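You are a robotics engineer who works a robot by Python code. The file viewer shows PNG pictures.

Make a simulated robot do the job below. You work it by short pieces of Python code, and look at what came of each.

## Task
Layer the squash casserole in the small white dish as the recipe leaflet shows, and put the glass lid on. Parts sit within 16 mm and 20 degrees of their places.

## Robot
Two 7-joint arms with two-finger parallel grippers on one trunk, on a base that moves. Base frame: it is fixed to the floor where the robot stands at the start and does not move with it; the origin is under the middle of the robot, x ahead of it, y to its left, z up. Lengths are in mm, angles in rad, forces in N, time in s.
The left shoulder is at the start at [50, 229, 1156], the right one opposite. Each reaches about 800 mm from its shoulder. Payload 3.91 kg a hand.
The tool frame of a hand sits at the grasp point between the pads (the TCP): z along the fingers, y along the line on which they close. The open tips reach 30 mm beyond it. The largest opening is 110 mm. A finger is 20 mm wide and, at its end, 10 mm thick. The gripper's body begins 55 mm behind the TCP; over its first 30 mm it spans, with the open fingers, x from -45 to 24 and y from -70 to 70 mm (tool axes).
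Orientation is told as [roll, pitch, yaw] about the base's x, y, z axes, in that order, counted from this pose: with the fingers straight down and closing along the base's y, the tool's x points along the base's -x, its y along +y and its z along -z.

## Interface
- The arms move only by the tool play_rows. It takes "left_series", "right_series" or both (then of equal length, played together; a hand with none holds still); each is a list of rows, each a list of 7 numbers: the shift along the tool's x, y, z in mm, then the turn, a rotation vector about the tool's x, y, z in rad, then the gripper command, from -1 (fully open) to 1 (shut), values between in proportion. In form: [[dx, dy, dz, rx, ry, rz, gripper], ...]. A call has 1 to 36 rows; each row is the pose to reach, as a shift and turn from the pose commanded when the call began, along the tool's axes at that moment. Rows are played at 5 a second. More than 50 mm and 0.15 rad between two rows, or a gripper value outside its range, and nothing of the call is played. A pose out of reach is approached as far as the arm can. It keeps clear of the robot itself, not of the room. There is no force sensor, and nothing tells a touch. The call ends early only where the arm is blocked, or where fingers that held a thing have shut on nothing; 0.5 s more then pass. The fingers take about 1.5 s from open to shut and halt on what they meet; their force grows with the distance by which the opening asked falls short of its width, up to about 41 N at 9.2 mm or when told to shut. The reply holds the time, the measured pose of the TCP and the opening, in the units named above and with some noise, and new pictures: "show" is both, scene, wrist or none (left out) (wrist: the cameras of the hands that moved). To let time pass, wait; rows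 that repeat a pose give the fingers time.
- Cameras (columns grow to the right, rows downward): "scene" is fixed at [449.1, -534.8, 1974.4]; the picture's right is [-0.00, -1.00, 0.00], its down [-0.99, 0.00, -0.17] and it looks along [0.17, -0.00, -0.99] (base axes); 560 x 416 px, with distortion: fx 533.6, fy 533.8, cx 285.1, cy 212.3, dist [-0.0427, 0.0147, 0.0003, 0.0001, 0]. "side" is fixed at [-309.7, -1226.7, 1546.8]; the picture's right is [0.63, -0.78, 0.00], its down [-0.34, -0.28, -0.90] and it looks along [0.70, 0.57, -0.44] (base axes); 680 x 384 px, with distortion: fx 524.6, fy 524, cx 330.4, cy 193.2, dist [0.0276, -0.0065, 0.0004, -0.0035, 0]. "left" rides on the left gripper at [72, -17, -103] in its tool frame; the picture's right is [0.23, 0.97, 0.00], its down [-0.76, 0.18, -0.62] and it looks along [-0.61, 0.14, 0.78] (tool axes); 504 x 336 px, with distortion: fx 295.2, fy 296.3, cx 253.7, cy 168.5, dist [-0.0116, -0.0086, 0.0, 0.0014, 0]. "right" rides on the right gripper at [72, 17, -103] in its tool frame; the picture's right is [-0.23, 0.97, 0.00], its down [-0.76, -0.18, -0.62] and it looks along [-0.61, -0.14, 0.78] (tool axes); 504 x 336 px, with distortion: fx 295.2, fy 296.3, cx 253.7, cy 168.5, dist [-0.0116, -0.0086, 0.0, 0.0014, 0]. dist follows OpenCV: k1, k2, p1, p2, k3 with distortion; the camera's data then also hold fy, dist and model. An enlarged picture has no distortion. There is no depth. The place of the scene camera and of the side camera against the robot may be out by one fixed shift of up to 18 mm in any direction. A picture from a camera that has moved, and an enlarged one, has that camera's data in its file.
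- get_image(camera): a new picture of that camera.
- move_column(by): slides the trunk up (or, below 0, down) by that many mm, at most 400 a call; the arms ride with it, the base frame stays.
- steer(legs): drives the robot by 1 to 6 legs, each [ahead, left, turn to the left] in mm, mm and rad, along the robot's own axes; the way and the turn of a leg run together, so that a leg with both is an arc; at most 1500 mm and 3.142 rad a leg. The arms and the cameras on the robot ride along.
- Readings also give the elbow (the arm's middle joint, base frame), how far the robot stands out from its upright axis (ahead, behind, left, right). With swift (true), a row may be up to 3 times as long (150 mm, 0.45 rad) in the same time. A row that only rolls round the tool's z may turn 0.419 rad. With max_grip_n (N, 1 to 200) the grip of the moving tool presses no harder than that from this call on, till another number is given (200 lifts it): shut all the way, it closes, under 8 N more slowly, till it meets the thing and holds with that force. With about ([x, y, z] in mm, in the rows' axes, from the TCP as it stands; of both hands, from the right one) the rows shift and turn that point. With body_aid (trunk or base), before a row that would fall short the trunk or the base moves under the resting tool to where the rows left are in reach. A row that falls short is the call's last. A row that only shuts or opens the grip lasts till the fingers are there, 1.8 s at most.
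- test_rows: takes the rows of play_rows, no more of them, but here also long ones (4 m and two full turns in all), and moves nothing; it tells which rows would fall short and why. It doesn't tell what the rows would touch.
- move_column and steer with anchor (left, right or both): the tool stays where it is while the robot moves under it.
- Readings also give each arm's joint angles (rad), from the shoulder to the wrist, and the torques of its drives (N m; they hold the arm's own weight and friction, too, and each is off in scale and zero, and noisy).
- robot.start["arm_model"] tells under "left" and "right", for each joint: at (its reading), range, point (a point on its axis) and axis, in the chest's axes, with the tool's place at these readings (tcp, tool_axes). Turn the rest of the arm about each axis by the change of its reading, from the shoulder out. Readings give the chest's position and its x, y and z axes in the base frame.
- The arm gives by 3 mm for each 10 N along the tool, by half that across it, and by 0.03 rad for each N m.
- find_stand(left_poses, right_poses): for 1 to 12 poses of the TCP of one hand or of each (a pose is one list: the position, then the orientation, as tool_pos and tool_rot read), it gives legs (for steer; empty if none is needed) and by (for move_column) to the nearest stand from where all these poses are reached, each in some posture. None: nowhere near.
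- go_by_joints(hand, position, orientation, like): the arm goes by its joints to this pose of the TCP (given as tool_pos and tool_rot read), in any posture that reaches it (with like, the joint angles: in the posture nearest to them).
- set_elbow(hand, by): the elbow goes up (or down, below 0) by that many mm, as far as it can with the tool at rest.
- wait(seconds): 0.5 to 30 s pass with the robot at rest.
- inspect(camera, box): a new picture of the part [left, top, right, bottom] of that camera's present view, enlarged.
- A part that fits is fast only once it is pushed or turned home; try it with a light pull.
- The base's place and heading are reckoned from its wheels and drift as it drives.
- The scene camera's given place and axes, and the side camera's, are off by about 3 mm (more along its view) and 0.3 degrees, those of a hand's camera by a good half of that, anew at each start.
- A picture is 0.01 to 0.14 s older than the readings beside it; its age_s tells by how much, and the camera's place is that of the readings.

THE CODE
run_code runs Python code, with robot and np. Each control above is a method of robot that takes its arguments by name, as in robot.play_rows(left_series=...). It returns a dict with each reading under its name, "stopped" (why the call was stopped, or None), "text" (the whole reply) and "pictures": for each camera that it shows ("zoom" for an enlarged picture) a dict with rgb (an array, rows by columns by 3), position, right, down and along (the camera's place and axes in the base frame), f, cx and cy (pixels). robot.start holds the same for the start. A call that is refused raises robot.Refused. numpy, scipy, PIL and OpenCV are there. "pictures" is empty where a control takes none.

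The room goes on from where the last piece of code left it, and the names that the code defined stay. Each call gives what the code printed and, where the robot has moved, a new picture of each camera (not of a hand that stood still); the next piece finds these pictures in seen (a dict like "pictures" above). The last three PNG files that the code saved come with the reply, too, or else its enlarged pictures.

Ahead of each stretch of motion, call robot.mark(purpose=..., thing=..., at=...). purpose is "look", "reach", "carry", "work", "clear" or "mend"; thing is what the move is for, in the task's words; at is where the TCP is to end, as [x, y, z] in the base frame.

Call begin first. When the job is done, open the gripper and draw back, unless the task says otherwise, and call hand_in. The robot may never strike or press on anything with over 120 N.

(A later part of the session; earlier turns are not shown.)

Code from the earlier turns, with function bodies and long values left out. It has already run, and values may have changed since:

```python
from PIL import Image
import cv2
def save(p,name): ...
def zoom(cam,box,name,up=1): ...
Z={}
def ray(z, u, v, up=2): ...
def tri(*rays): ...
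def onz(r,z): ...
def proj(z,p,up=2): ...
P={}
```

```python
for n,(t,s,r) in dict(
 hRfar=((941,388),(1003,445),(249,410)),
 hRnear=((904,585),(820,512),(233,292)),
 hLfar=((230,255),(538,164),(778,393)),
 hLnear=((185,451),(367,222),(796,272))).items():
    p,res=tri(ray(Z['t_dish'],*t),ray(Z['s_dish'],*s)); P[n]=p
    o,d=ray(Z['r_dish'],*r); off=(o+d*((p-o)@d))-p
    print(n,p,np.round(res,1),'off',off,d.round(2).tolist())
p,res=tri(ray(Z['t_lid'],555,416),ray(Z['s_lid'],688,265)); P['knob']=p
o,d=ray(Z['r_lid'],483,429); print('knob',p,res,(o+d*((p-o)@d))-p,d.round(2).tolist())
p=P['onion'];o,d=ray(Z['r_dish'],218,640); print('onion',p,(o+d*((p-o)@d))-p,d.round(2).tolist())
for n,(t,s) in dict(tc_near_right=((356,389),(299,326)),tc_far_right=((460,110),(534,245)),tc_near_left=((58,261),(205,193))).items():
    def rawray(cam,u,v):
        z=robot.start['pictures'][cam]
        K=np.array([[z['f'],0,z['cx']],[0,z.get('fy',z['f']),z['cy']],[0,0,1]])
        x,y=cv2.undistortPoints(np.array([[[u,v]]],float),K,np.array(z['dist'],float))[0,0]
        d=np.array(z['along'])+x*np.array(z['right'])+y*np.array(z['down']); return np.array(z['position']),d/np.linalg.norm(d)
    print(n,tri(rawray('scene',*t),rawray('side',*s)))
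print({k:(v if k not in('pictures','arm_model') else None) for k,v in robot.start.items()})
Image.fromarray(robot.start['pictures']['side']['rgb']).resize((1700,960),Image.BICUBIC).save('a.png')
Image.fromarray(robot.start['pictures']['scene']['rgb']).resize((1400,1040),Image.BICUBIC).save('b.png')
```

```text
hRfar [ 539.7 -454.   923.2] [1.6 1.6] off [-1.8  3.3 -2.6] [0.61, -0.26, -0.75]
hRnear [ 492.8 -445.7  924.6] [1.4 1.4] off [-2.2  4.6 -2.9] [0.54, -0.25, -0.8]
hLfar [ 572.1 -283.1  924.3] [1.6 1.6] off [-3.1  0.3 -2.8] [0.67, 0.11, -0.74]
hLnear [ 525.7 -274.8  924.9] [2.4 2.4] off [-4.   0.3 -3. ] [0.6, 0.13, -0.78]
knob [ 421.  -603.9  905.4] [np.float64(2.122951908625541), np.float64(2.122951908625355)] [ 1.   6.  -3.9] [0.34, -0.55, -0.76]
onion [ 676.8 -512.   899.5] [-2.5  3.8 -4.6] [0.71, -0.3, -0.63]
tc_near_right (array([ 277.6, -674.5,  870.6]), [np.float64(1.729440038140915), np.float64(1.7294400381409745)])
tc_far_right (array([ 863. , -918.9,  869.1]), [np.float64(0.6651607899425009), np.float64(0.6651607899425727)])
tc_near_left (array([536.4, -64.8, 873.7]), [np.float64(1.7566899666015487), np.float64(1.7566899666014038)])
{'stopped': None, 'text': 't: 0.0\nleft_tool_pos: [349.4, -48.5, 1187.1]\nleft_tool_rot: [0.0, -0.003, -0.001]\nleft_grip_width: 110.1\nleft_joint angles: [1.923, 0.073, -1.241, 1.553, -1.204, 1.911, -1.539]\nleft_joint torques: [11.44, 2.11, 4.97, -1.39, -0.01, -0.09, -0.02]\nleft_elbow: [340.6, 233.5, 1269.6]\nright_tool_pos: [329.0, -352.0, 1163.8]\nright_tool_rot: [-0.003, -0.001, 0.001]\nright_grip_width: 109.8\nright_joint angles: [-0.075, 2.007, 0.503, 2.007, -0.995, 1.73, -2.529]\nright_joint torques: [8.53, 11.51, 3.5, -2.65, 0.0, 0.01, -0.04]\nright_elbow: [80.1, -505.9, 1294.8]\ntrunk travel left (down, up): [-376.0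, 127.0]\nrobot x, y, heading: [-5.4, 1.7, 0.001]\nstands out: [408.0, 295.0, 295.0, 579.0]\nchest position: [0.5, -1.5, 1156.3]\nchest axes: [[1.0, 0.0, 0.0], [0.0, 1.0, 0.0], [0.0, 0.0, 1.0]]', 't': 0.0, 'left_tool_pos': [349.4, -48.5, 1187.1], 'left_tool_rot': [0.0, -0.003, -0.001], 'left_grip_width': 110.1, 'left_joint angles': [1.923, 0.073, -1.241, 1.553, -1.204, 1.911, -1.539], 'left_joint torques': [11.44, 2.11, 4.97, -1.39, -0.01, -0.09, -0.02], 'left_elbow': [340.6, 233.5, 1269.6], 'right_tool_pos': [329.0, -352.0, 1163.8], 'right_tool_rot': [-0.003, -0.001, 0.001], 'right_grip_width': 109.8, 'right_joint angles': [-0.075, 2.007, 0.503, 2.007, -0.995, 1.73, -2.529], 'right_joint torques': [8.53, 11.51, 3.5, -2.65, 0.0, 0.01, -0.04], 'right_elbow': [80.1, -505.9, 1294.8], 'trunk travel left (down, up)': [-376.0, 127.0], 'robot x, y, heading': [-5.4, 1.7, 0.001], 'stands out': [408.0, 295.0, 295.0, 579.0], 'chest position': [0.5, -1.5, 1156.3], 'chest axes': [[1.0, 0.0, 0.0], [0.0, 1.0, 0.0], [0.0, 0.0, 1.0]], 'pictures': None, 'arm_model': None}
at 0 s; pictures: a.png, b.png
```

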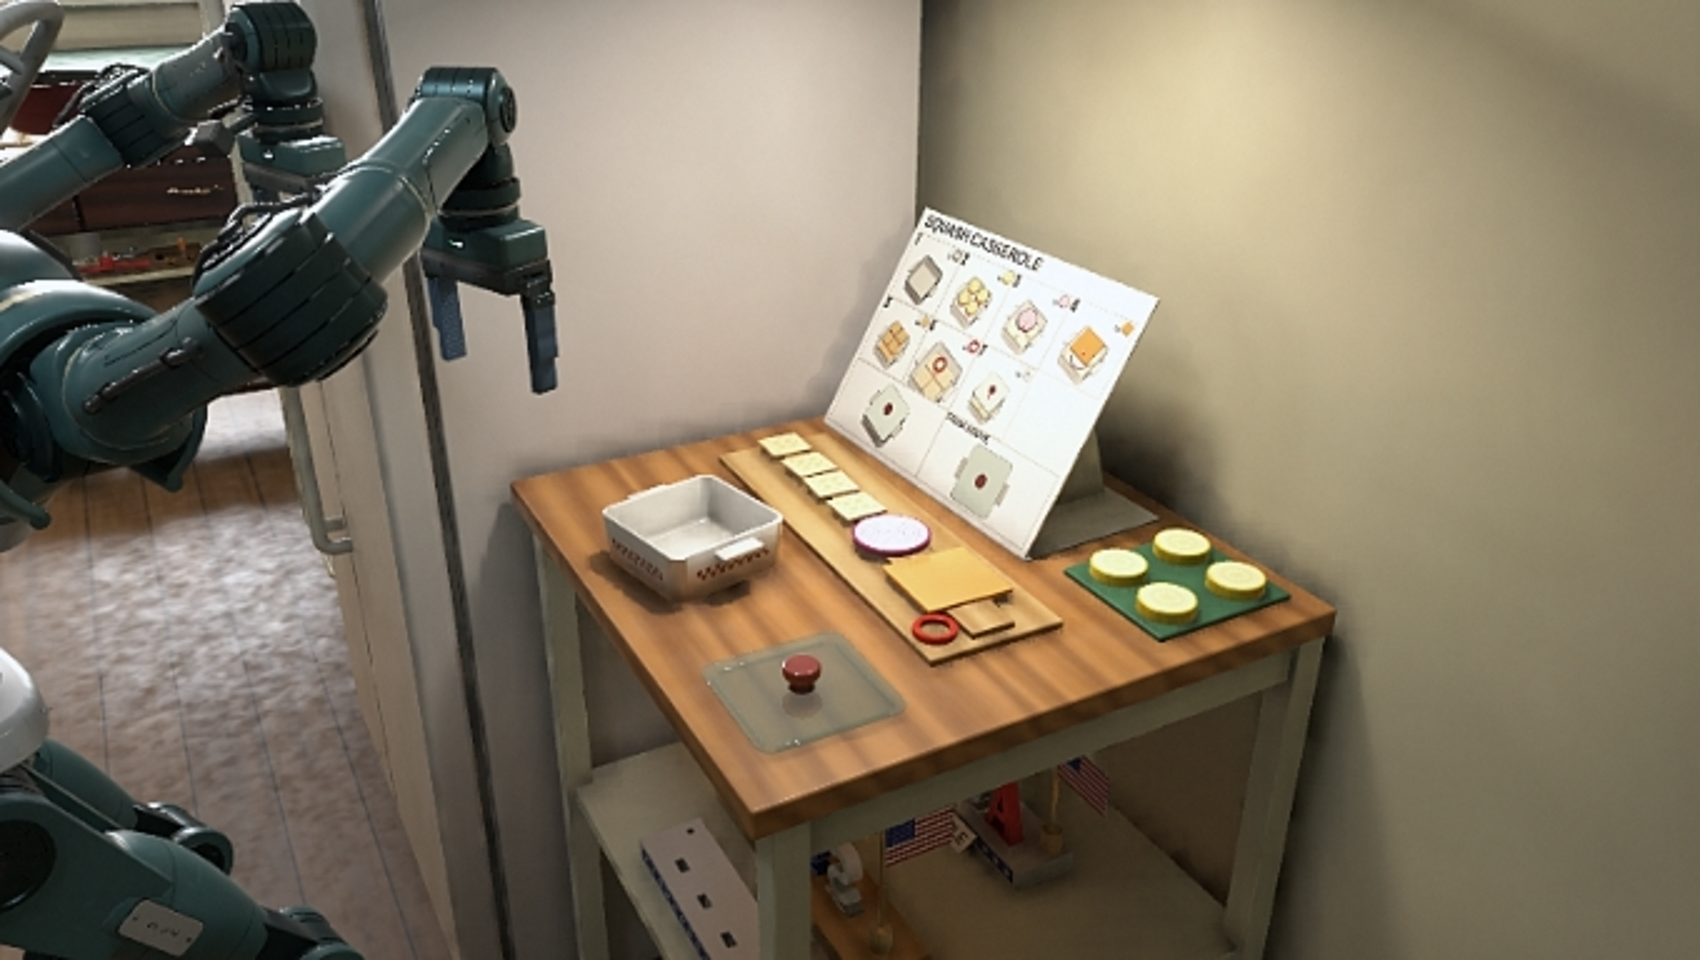

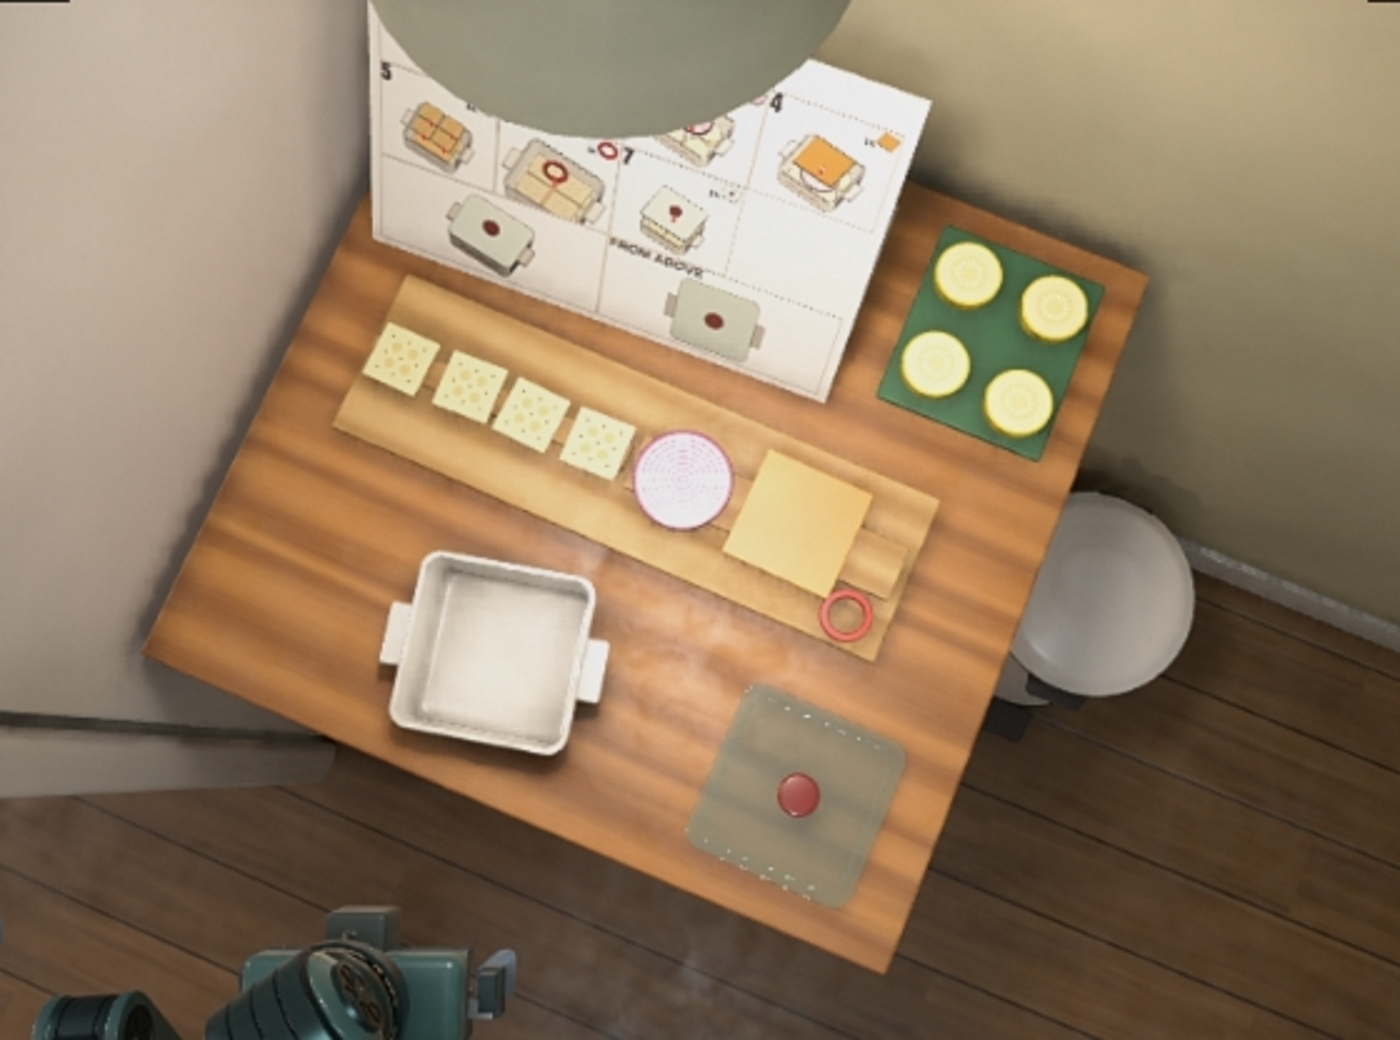

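```python
Z['s_grip']=zoom('side',[155,75,245,165],'a.png',2)
Z['t_bin']=zoom('scene',[370,180,500,310],'b.png',2)
Z['s_base']=zoom('side',[0,230,260,384],'c.png',2)
```

```text
at 0 s; pictures: a.png, b.png, c.png
```

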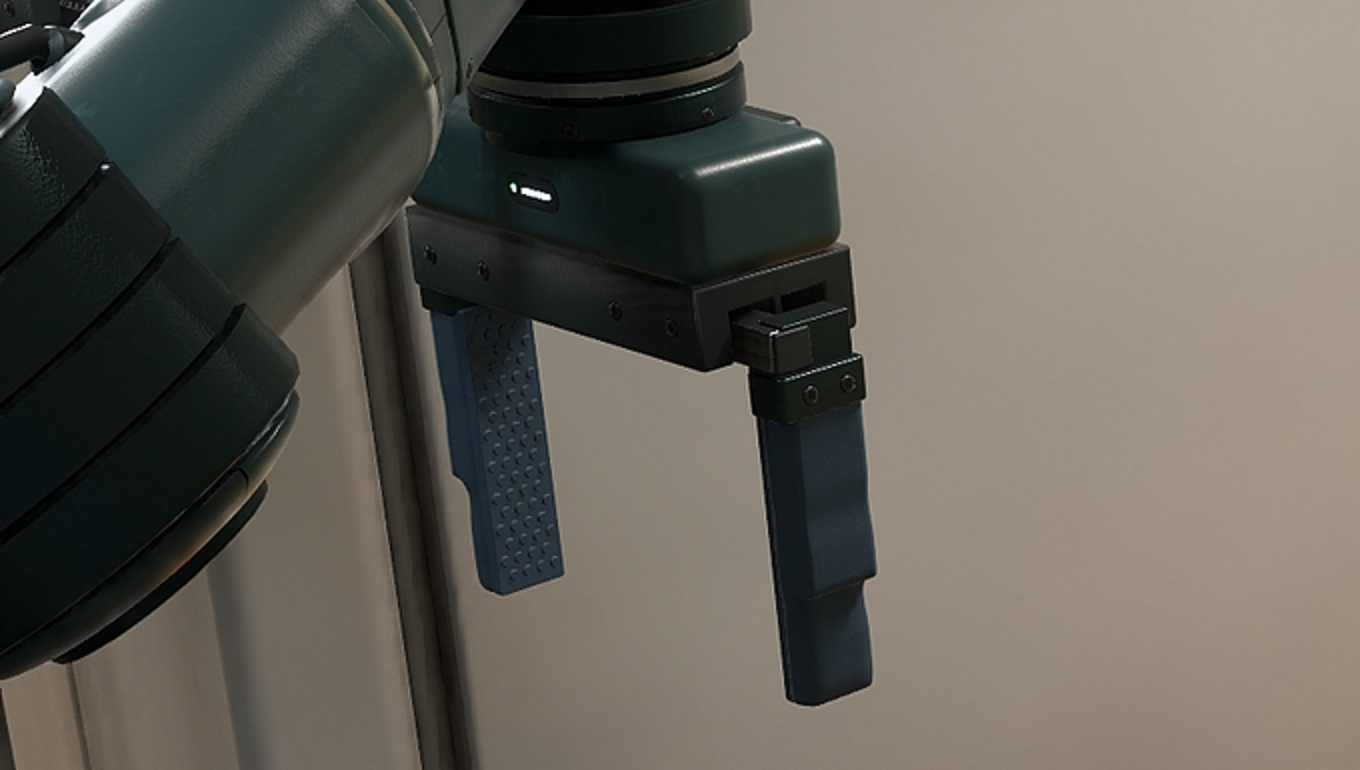

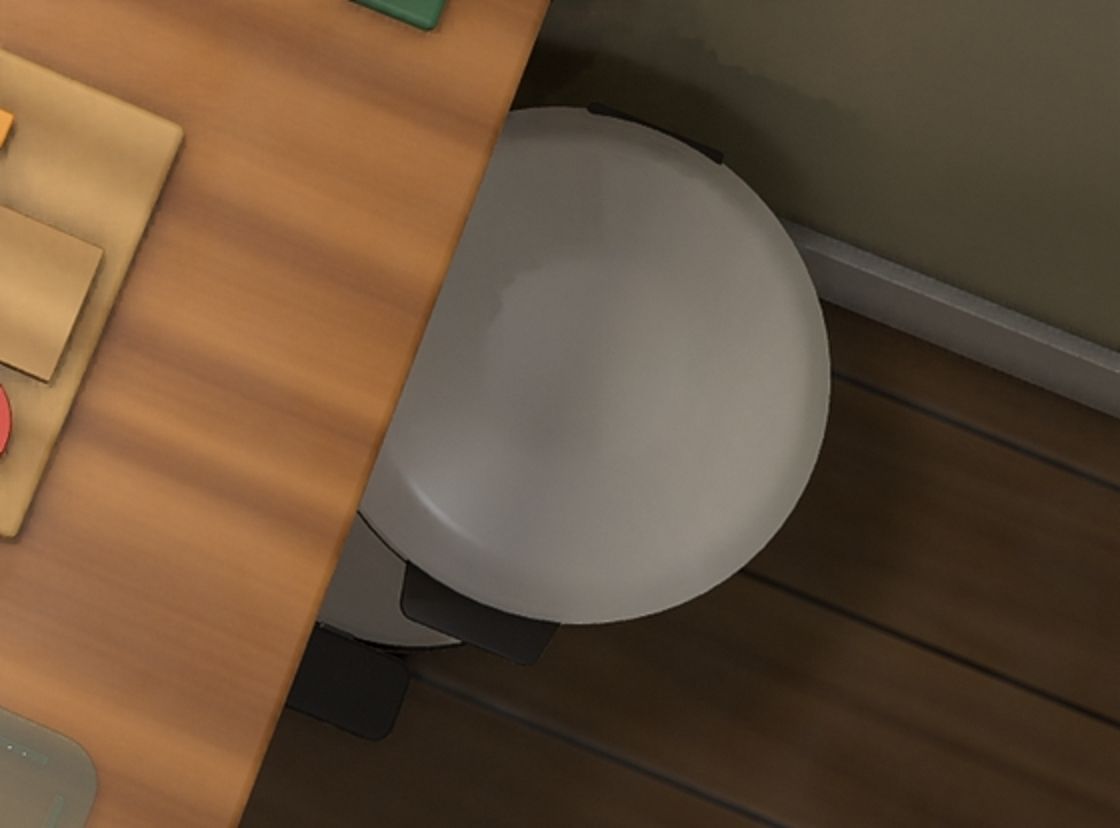

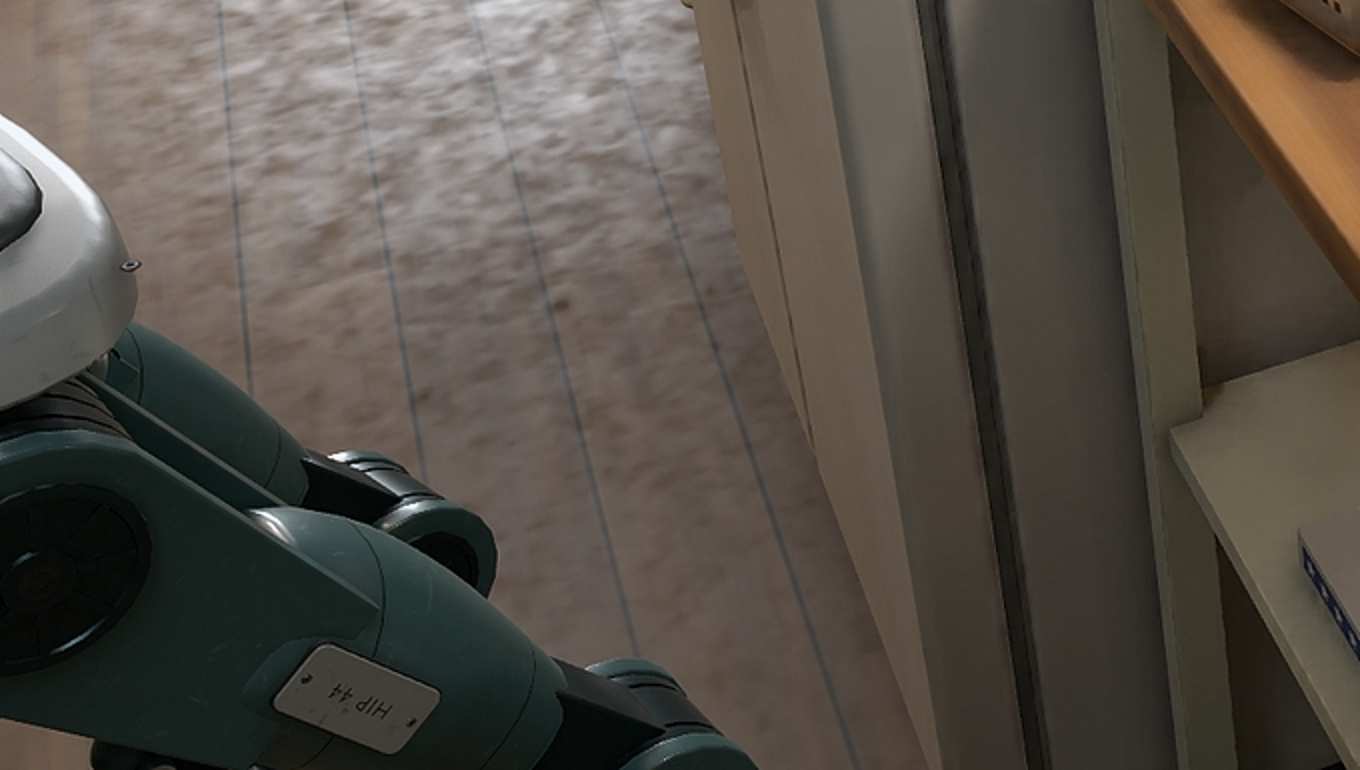

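```python
from scipy.optimize import least_squares
from scipy.spatial.transform import Rotation as Rot
def rsq(c,yaw,h,r,z,n=10,hy=None):
    hy=h if hy is None else hy
    pts=[]
    for k,(sx,sy) in enumerate([(1,1),(-1,1),(-1,-1),(1,-1)]):
        for a in np.linspace(k*np.pi/2,(k+1)*np.pi/2,n):
            pts.append([sx*(h-r)+r*np.cos(a),sy*(hy-r)+r*np.sin(a)])
    pts=np.array(pts);R=np.array([[np.cos(yaw),-np.sin(yaw)],[np.sin(yaw),np.cos(yaw)]])
    q=pts@R.T+np.array(c[:2]); return np.c_[q,np.full(len(q),z)]
def circ(c,r,z=None,n=48):
    a=np.linspace(0,2*np.pi,n); return np.c_[c[0]+r*np.cos(a),c[1]+r*np.sin(a),np.full(n,c[2] if z is None else z)]
def overlay(z,curves,name,up=2,shift=(0,0,0)):
    im=cv2.resize(np.ascontiguousarray(z['rgb']).astype(np.uint8),None,fx=up,fy=up,interpolation=cv2.INTER_CUBIC)
    cols=[(255,0,0),(0,255,0),(0,80,255),(255,0,255),(0,255,255),(255,255,0)]
    for i,c in enumerate(curves):
        uv=proj(z,np.array(c)+np.array(shift),up)
        cv2.polylines(im,[np.round(uv*16).astype(np.int32)],True,cols[i%6],1,cv2.LINE_AA,4)
    Image.fromarray(im).save(name); return im
def ortho(z,c,zz,half,s=6,yaw=0):
    # top view of plane z=zz: picture up = direction yaw, picture left = left of it
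    n=int(2*half*s); g=(np.arange(n)+0.5)/s-half
    A,B=np.meshgrid(-g,-g,indexing='ij')
    X=c[0]+A*np.cos(yaw)-B*np.sin(yaw);Y=c[1]+A*np.sin(yaw)+B*np.cos(yaw)
    uv=proj(z,np.stack([X.ravel(),Y.ravel(),np.full(n*n,zz)],1),1).astype(np.float32)
    return cv2.remap(np.ascontiguousarray(z['rgb']).astype(np.uint8),uv[:,0].reshape(n,n),uv[:,1].reshape(n,n),cv2.INTER_CUBIC)
def grid(im,half,s,step=10):
    im=im.copy();o=im.copy()
    for k in np.arange(-(half//step)*step,half+1,step):
        p=int(round((k+half)*s)); col=(255,0,0) if k==0 else (0,120,255)
        cv2.line(o,(p,0),(p,im.shape[0]),col,1);cv2.line(o,(0,p),(im.shape[1],p),col,1)
        cv2.putText(im,str(int(-k)),(p+1,10),0,0.35,(255,255,255),1);cv2.putText(im,str(int(-k)),(0,p-1),0,0.35,(255,255,255),1)
    return cv2.addWeighted(im,0.6,o,0.4,0)
dc=(P['hRfar']+P['hRnear']+P['hLfar']+P['hLnear'])/4
w=(P['hLfar']+P['hLnear']-P['hRfar']-P['hRnear']); dyaw=np.arctan2(w[1],w[0])-np.pi/2
print(dc,np.degrees(dyaw))
o,d=ray(Z['t_board'],244,237);p=P['onion'];sh_t=(o+d*((p-o)@d))-p;print(sh_t)
Image.fromarray(grid(ortho(Z['t_dish'],dc+sh_t,930,90,6,dyaw),90,6)).save('a.png')
cur=[rsq(dc,dyaw,71,14,930),rsq(dc,dyaw,67,12,930),rsq(dc,dyaw,67,12,872),rsq(dc,dyaw,63,10,877)]
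overlay(Z['s_dish'],cur,'b.png',shift=-sh_t)
overlay(Z['r_dish'],cur,'c.png',shift=(-2,3,-4))
```

```text
[ 532.6 -364.4  924.2] -10.805664036210292
[-1.2  1.5 -0.2]
at 0 s; pictures: a.png, b.png, c.png
```

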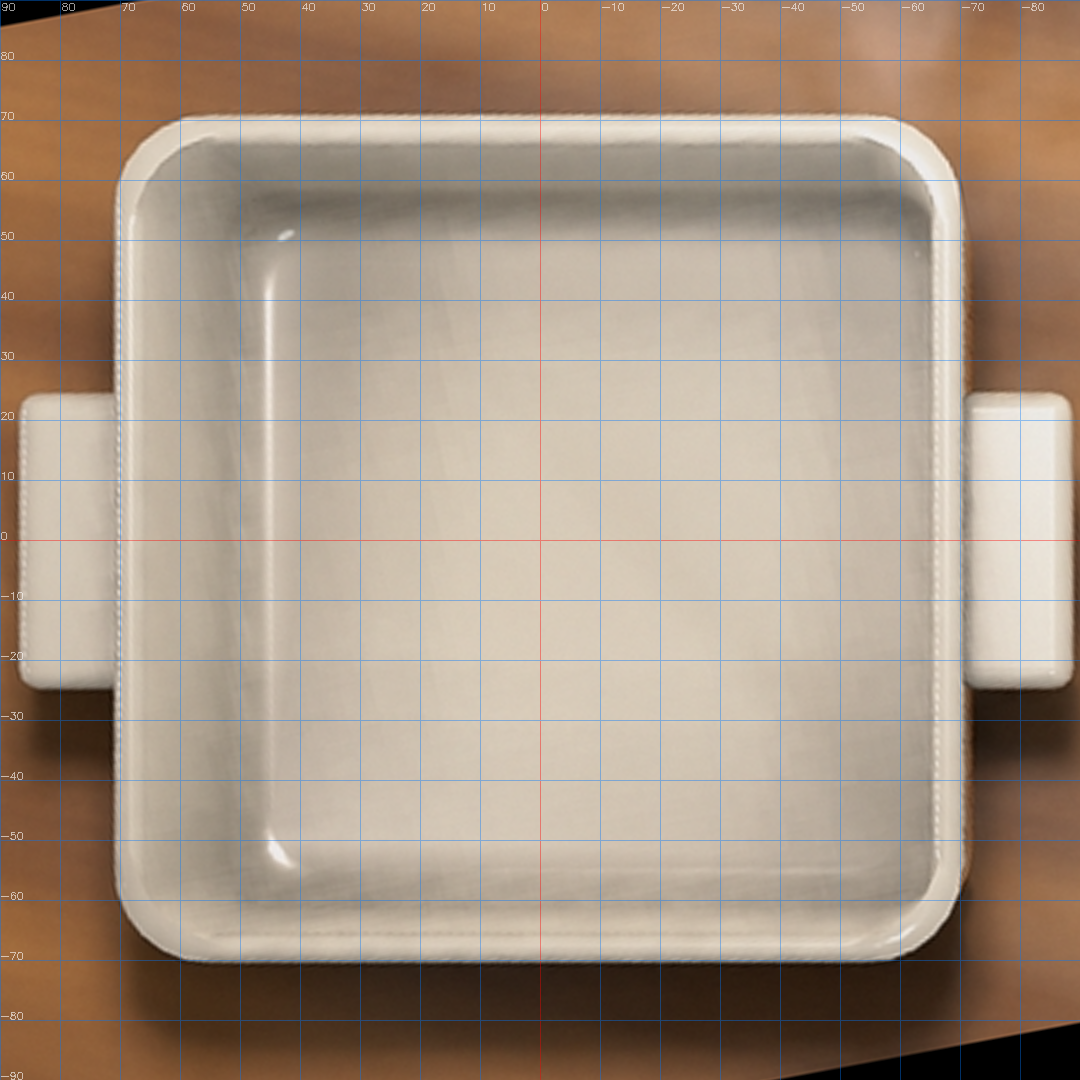

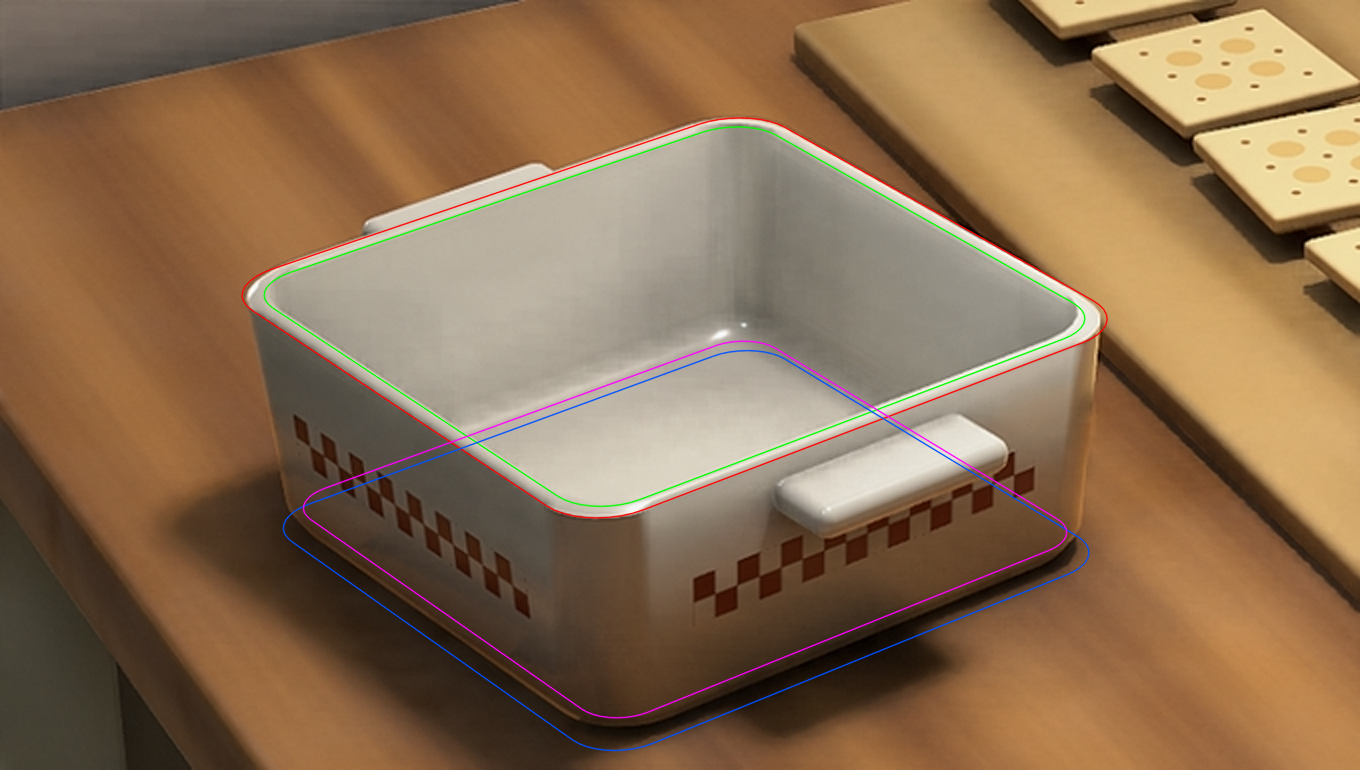

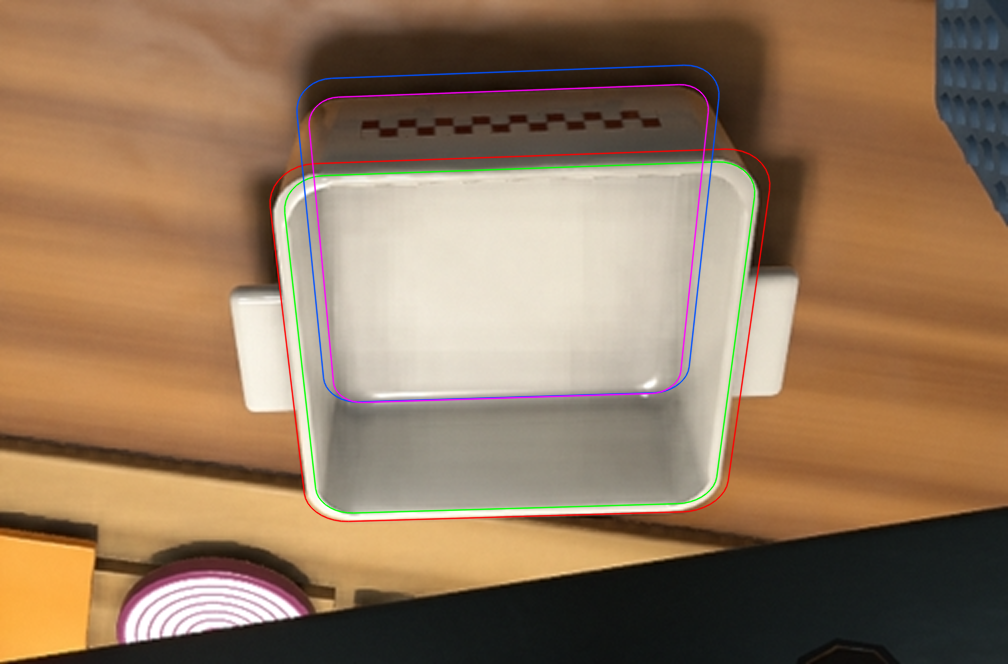

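```python
TY=np.radians(-23.0)
U=np.array([np.cos(TY),np.sin(TY),0]);V=np.array([-np.sin(TY),np.cos(TY),0])
def uv(p): return np.array([p[0]*U[0]+p[1]*U[1],p[0]*V[0]+p[1]*V[1]])
ims=[grid(ortho(Z['t_sq'],P[k]+sh_t,P[k][2],40,6,TY),40,6) for k in('sqA','sqD')]
ims2=[grid(ortho(Z['t_crk'],P['c2']+sh_t,P['c2'][2],40,6,TY),40,6),grid(ortho(Z['t_board'],P['ring']+sh_t,P['ring'][2],40,6,TY),40,6)]
Image.fromarray(np.vstack([np.hstack(ims),np.hstack(ims2)])).save('a.png')
Image.fromarray(grid(ortho(Z['t_lid'],P['knob']+sh_t,880,80,6,TY),80,6)).save('b.png')
overlay(Z['s_sq'],[circ(P['sqD'],28),circ(P['sqD'],28,P['sqD'][2]-15),circ(P['sqA'],28),circ(P['sqA'],28,P['sqA'][2]-16)],'c.png',shift=-sh_t)
T=np.array([329.0,-352.0,1163.8])
for q,px in [((-10,-55,-30),(787,698)),((10,-65,-30),(872,685)),((-10,55,-30),(503,595)),((10,55,-30),(564,574))]:
    p=T+q;o,d=ray(Z['s_grip'],*px);print(p-(o+d*((p-o)@d)),d.round(2).tolist())
for k in P: print(k,uv(P[k]))
ps=[list(P[k]+[0,0,5])+[0,0,TY] for k in('sqA','sqB','sqC','sqD')]+[[dc[0],dc[1],900,0,0,TY]]
for kw in ('right_poses','left_poses'):
    r=robot.find_stand(**{kw:ps}); print(r['text'] if r else r)
```

```text
[-1.3 -2.9 -8. ] [0.57, 0.74, -0.36]
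[-0.1 -3.8 -7.8] [0.58, 0.73, -0.36]
[-0.6 -3.3 -8.4] [0.53, 0.78, -0.34]
[ 0.1 -3.7 -8.5] [0.54, 0.77, -0.34]
c1 [826.5  52. ]
c2 [827.  -11.6]
c3 [824.9 -68.8]
c4 [ 824.  -129.4]
onion [ 823.  -206.8]
ch1 [ 875.1 -263. ]
ch2 [ 872.4 -357.4]
ch3 [ 778.  -354.3]
ch4 [ 780.6 -260.1]
ring [ 772.4 -373.7]
boardcorner [ 746.9 -409.2]
boardcorner2 [ 893.2 -411. ]
rail [ 843.3 -400.9]
rail2 [ 797.2 -400.3]
sqA [1083.2 -361.3]
sqB [1083.9 -439.3]
sqC [ 997.9 -363.9]
sqD [ 994.1 -440.4]
mat [ 958.5 -474.6]
hRfar [ 674.2 -207.1]
hRnear [ 627.8 -217.7]
hLfar [637.2 -37.1]
hLnear [591.2 -47.6]
knob [ 623.5 -391.4]
legs: [[75.0, -900.0, 0.0], [0.0, 0.0, 1.571]]
by: -100.0
legs: [[150.0, -975.0, 0.0], [0.0, 0.0, -0.524]]
by: 0.0
at 0 s; pictures: scene, side, a.png, b.png, c.png
```

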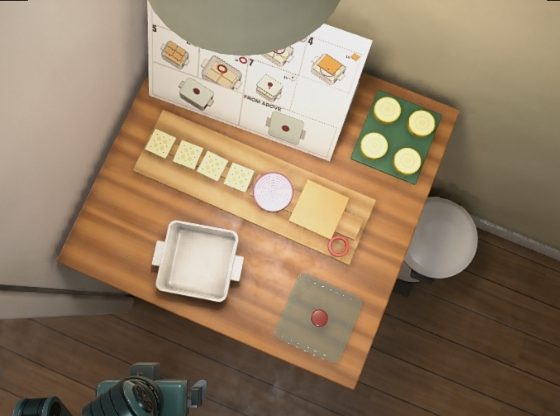

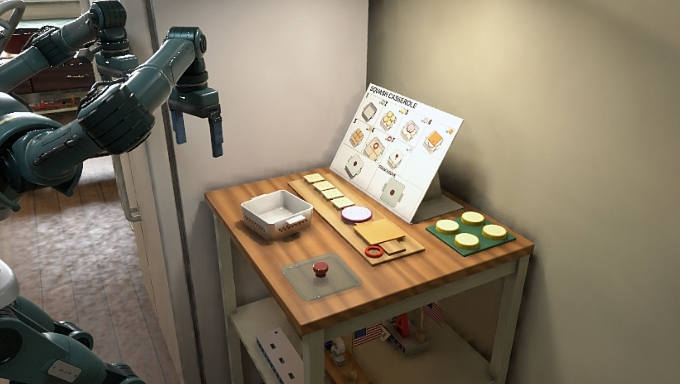

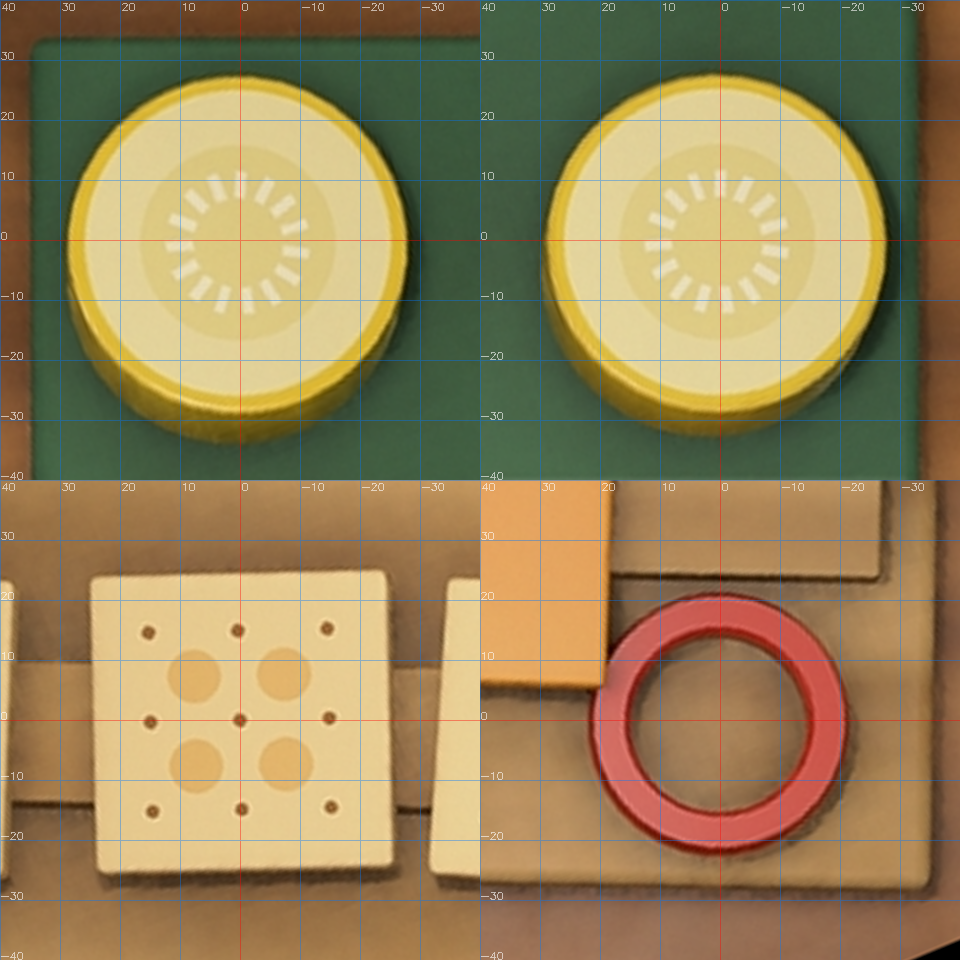

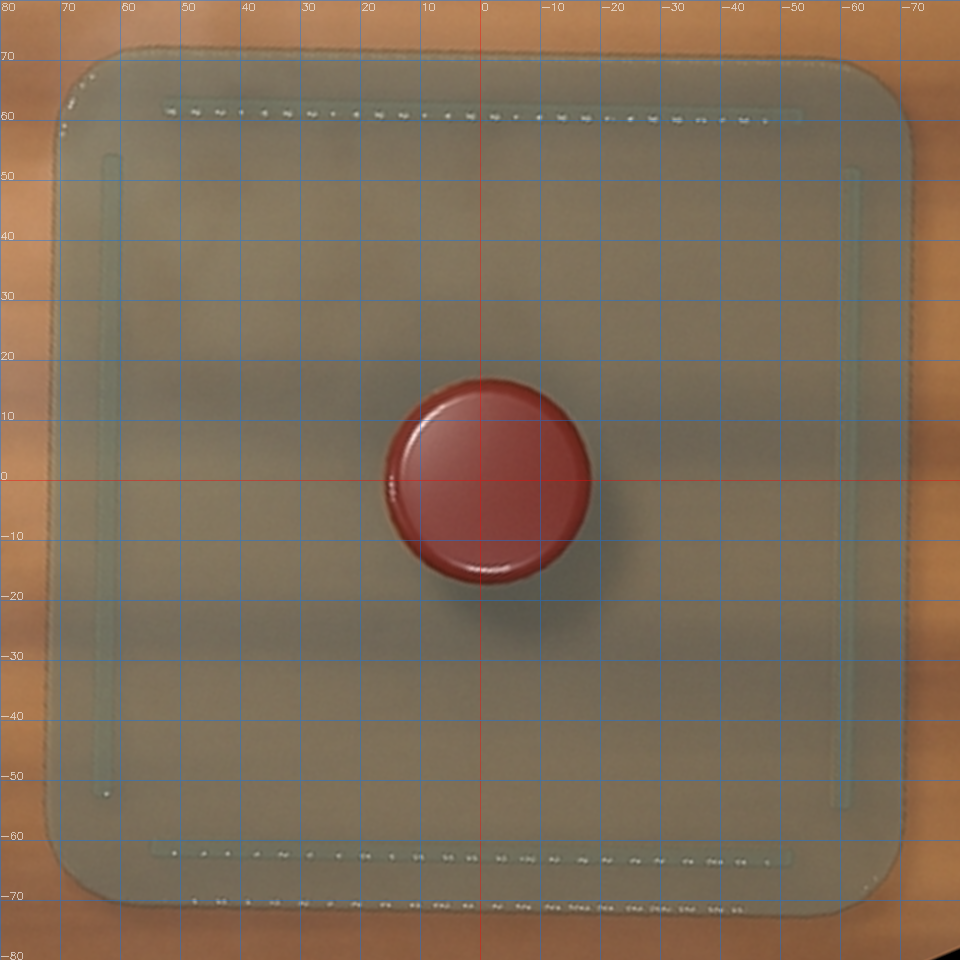

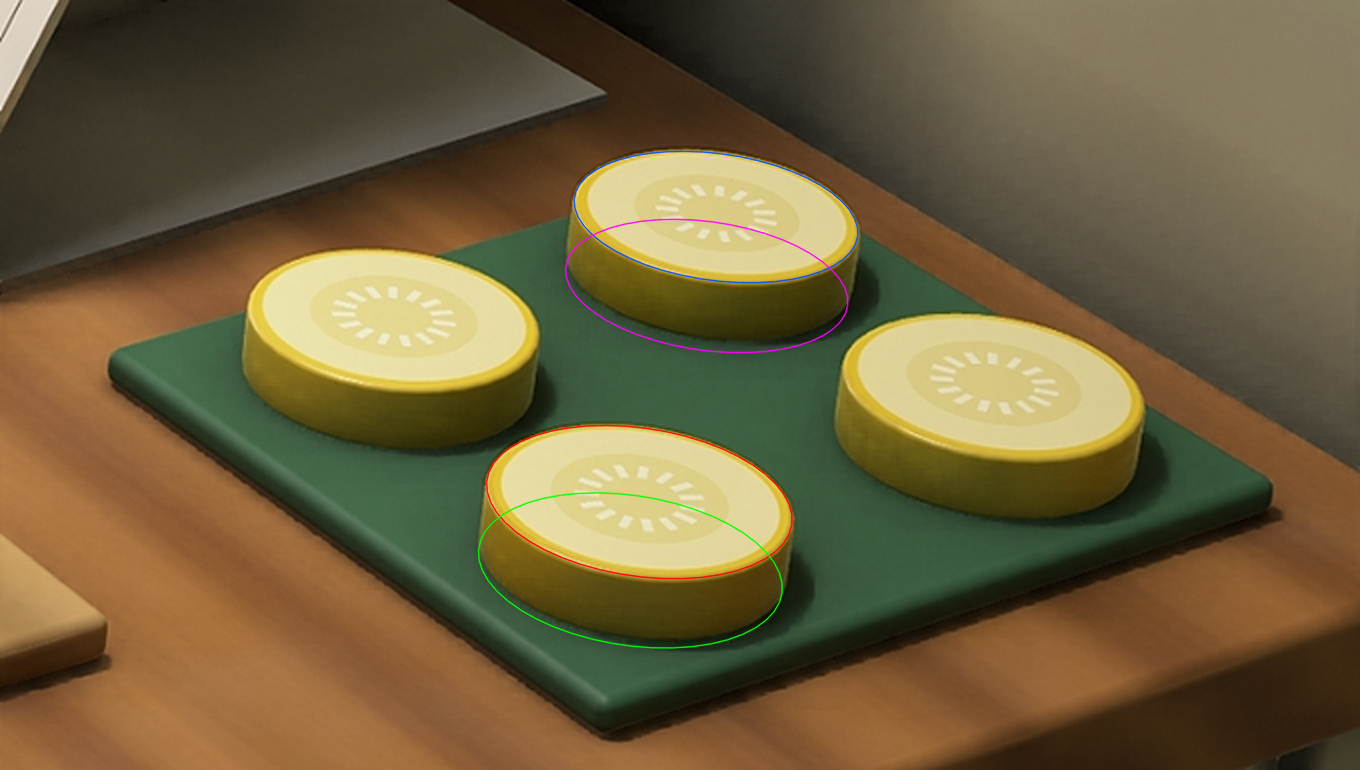

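```python
for i in range(3):
    r=robot.get_image(camera='left'); print([k for k in r], r['pictures']['left']['position'], r['pictures']['left']['along'].round(4).tolist())
print(r['text'])
r=robot.test_rows(left_series=[[0,0,10,0,0,0,-1]]); print(r['text'], list(r))
for n,(t,s) in dict(lf_br=((330,160.5),(411,222)),lf_tr=((372.5,40),(464,119)),lf_bl=((149,95),(330,167))).items():
    p,res=tri(rawray('scene',*t),rawray('side',*s));print(n,p,uv(p),res)
print('pedal',uv(onz(ray(Z['t_bin'],380,740),30)),uv(onz(ray(Z['t_bin'],290,708),30)),'wall',uv(onz(ray(Z['t_bin'],1000,368),0)))
p,res=tri(rawray('scene',58,317),rawray('side',162,205));print('fridge corner',p,uv(p),res)
def leg_to(p0,h0,p1,h1):
    th=h1-h0; d=Rot.from_euler('z',-h0).as_matrix()[:2,:2]@(np.array(p1[:2])-np.array(p0[:2]))
    Vm=np.eye(2) if abs(th)<1e-6 else np.array([[np.sin(th),-(1-np.cos(th))],[1-np.cos(th),np.sin(th)]])/th
    a=np.linalg.solve(Vm,d); return [float(a[0]),float(a[1]),float(th)]
def sim(p0,h0,legs,n=30):
    p=np.array(p0[:2],float);h=h0;out=[]
    for a,l,t in legs:
        for i in range(n):
            hm=h+t/n/2;p=p+np.array([a*np.cos(hm)-l*np.sin(hm),a*np.sin(hm)+l*np.cos(hm)])/n;h+=t/n;out.append([*p,h])
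    return np.array(out)
def tdist(p):
    u,v=uv(p); return np.hypot(max(519-u,0,u-1153),max(-512-v,0,v-150))
p0=(-5.4,1.7);via=170*U-815*V;end=520*U-835*V
legs=[leg_to(p0,0,via,np.radians(-22)),leg_to(via,np.radians(-22),end,np.radians(-30))]
s=sim(p0,0,legs);print(legs,s[-1]);print(np.array([tdist(q) for q in s])[::2])
```

```text
['stopped', 'text', 'taken', 'pictures'] [ 276.8  -65.4 1290.6] [0.6074, 0.1411, -0.7818]
['stopped', 'text', 'taken', 'pictures'] [ 276.8  -65.4 1290.6] [0.6074, 0.1411, -0.7818]
['stopped', 'text', 'taken', 'pictures'] [ 276.8  -65.4 1290.6] [0.6074, 0.1411, -0.7818]
taken
every row is in reach ['stopped', 'text', 'every row is in reach', 'pictures']
lf_br [ 747.9 -633.8  882.8] [ 936.1 -291.2] [np.float64(4.074572564940912), np.float64(4.0745725649405)]
lf_tr [ 888.4 -686.  1137.2] [1085.8 -284.3] [np.float64(2.158017938131915), np.float64(2.1580179381321254)]
lf_bl [ 894.  -244.5  886.4] [918.5 124.2] [np.float64(3.1654862528558465), np.float64(3.1654862528559375)]
pedal [ 813.2 -713.9] [ 810.2 -660.2] wall [1160.7 -980.4]
fridge corner [410.6 -64.  881.4] [403.  101.5] [np.float64(13.890074763111022), np.float64(13.890074763110954)]
[[2.477417234196393, -838.3140592940291, -0.3839724354387525], [350.8519885170904, -1.656351157991085, -0.13962634015954634]] [ 152.4 -971.8   -0.5]
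[513.8 493.1 473.8 455.8 439.2 424.  410.1 397.6 386.5 376.8 372.3 377.5
 392.  415.  445.  453.3 436.2 419.7 404.2 389.6 376.  363.7 352.6 343.
 335.  328.7 324.1 321.4 320.6 321.7]
at 0 s; pictures: scene, side
```

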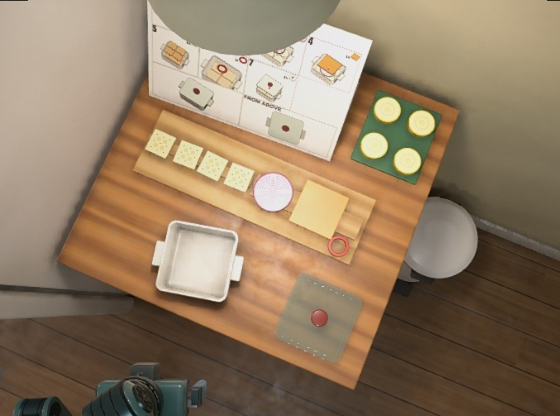

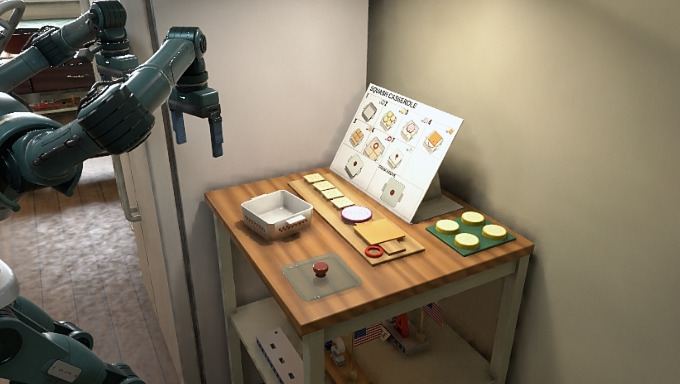

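```python
Z['l0']=zoom('left',[0,0,200,170],'l0.png',2)
Z['l0f']=zoom('left',[320,100,500,260],'l0f.png',2)
via=175*U-815*V;end=508*U-838*V
legs=[leg_to(p0,0,via,np.radians(-22)),leg_to(via,np.radians(-22),end,np.radians(-30))]
robot.mark(purpose='reach',thing='squash round',at=[745,-792,900])
r=robot.steer(legs=legs);print(r['text']);last=r
```

```text
t: 9.9
left_tool_pos: [419.0, -1196.8, 1186.1]
left_tool_rot: [0.001, 0.0, -0.545]
left_grip_width: 110.1
left_joint angles: [1.923, 0.073, -1.241, 1.553, -1.204, 1.911, -1.539]
left_joint torques: [11.36, 2.39, 4.8, -1.95, 0.07, -0.2, -0.03]
left_elbow: [559.3, -953.4, 1271.9]
right_tool_pos: [246.0, -1445.6, 1162.4]
right_tool_rot: [-0.002, 0.0, -0.547]
right_grip_width: 109.8
right_joint angles: [-0.075, 2.007, 0.503, 2.007, -0.995, 1.73, -2.529]
right_joint torques: [8.93, 10.82, 3.49, -2.61, 0.05, 0.0, -0.04]
right_elbow: [-48.0, -1448.4, 1294.8]
trunk travel left (down, up): [-376.0, 127.0]
robot x, y, heading: [144.1, -973.2, -0.549]
stands out: [408.0, 295.0, 295.0, 579.0]
chest position: [146.7, -975.3, 1156.0]
chest axes: [[0.8544, -0.5195, -0.0002], [0.5195, 0.8544, 0.0001], [0.0002, -0.0002, 1.0]]
at 10 s; pictures: scene, right, left, side, l0.png, l0f.png
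```

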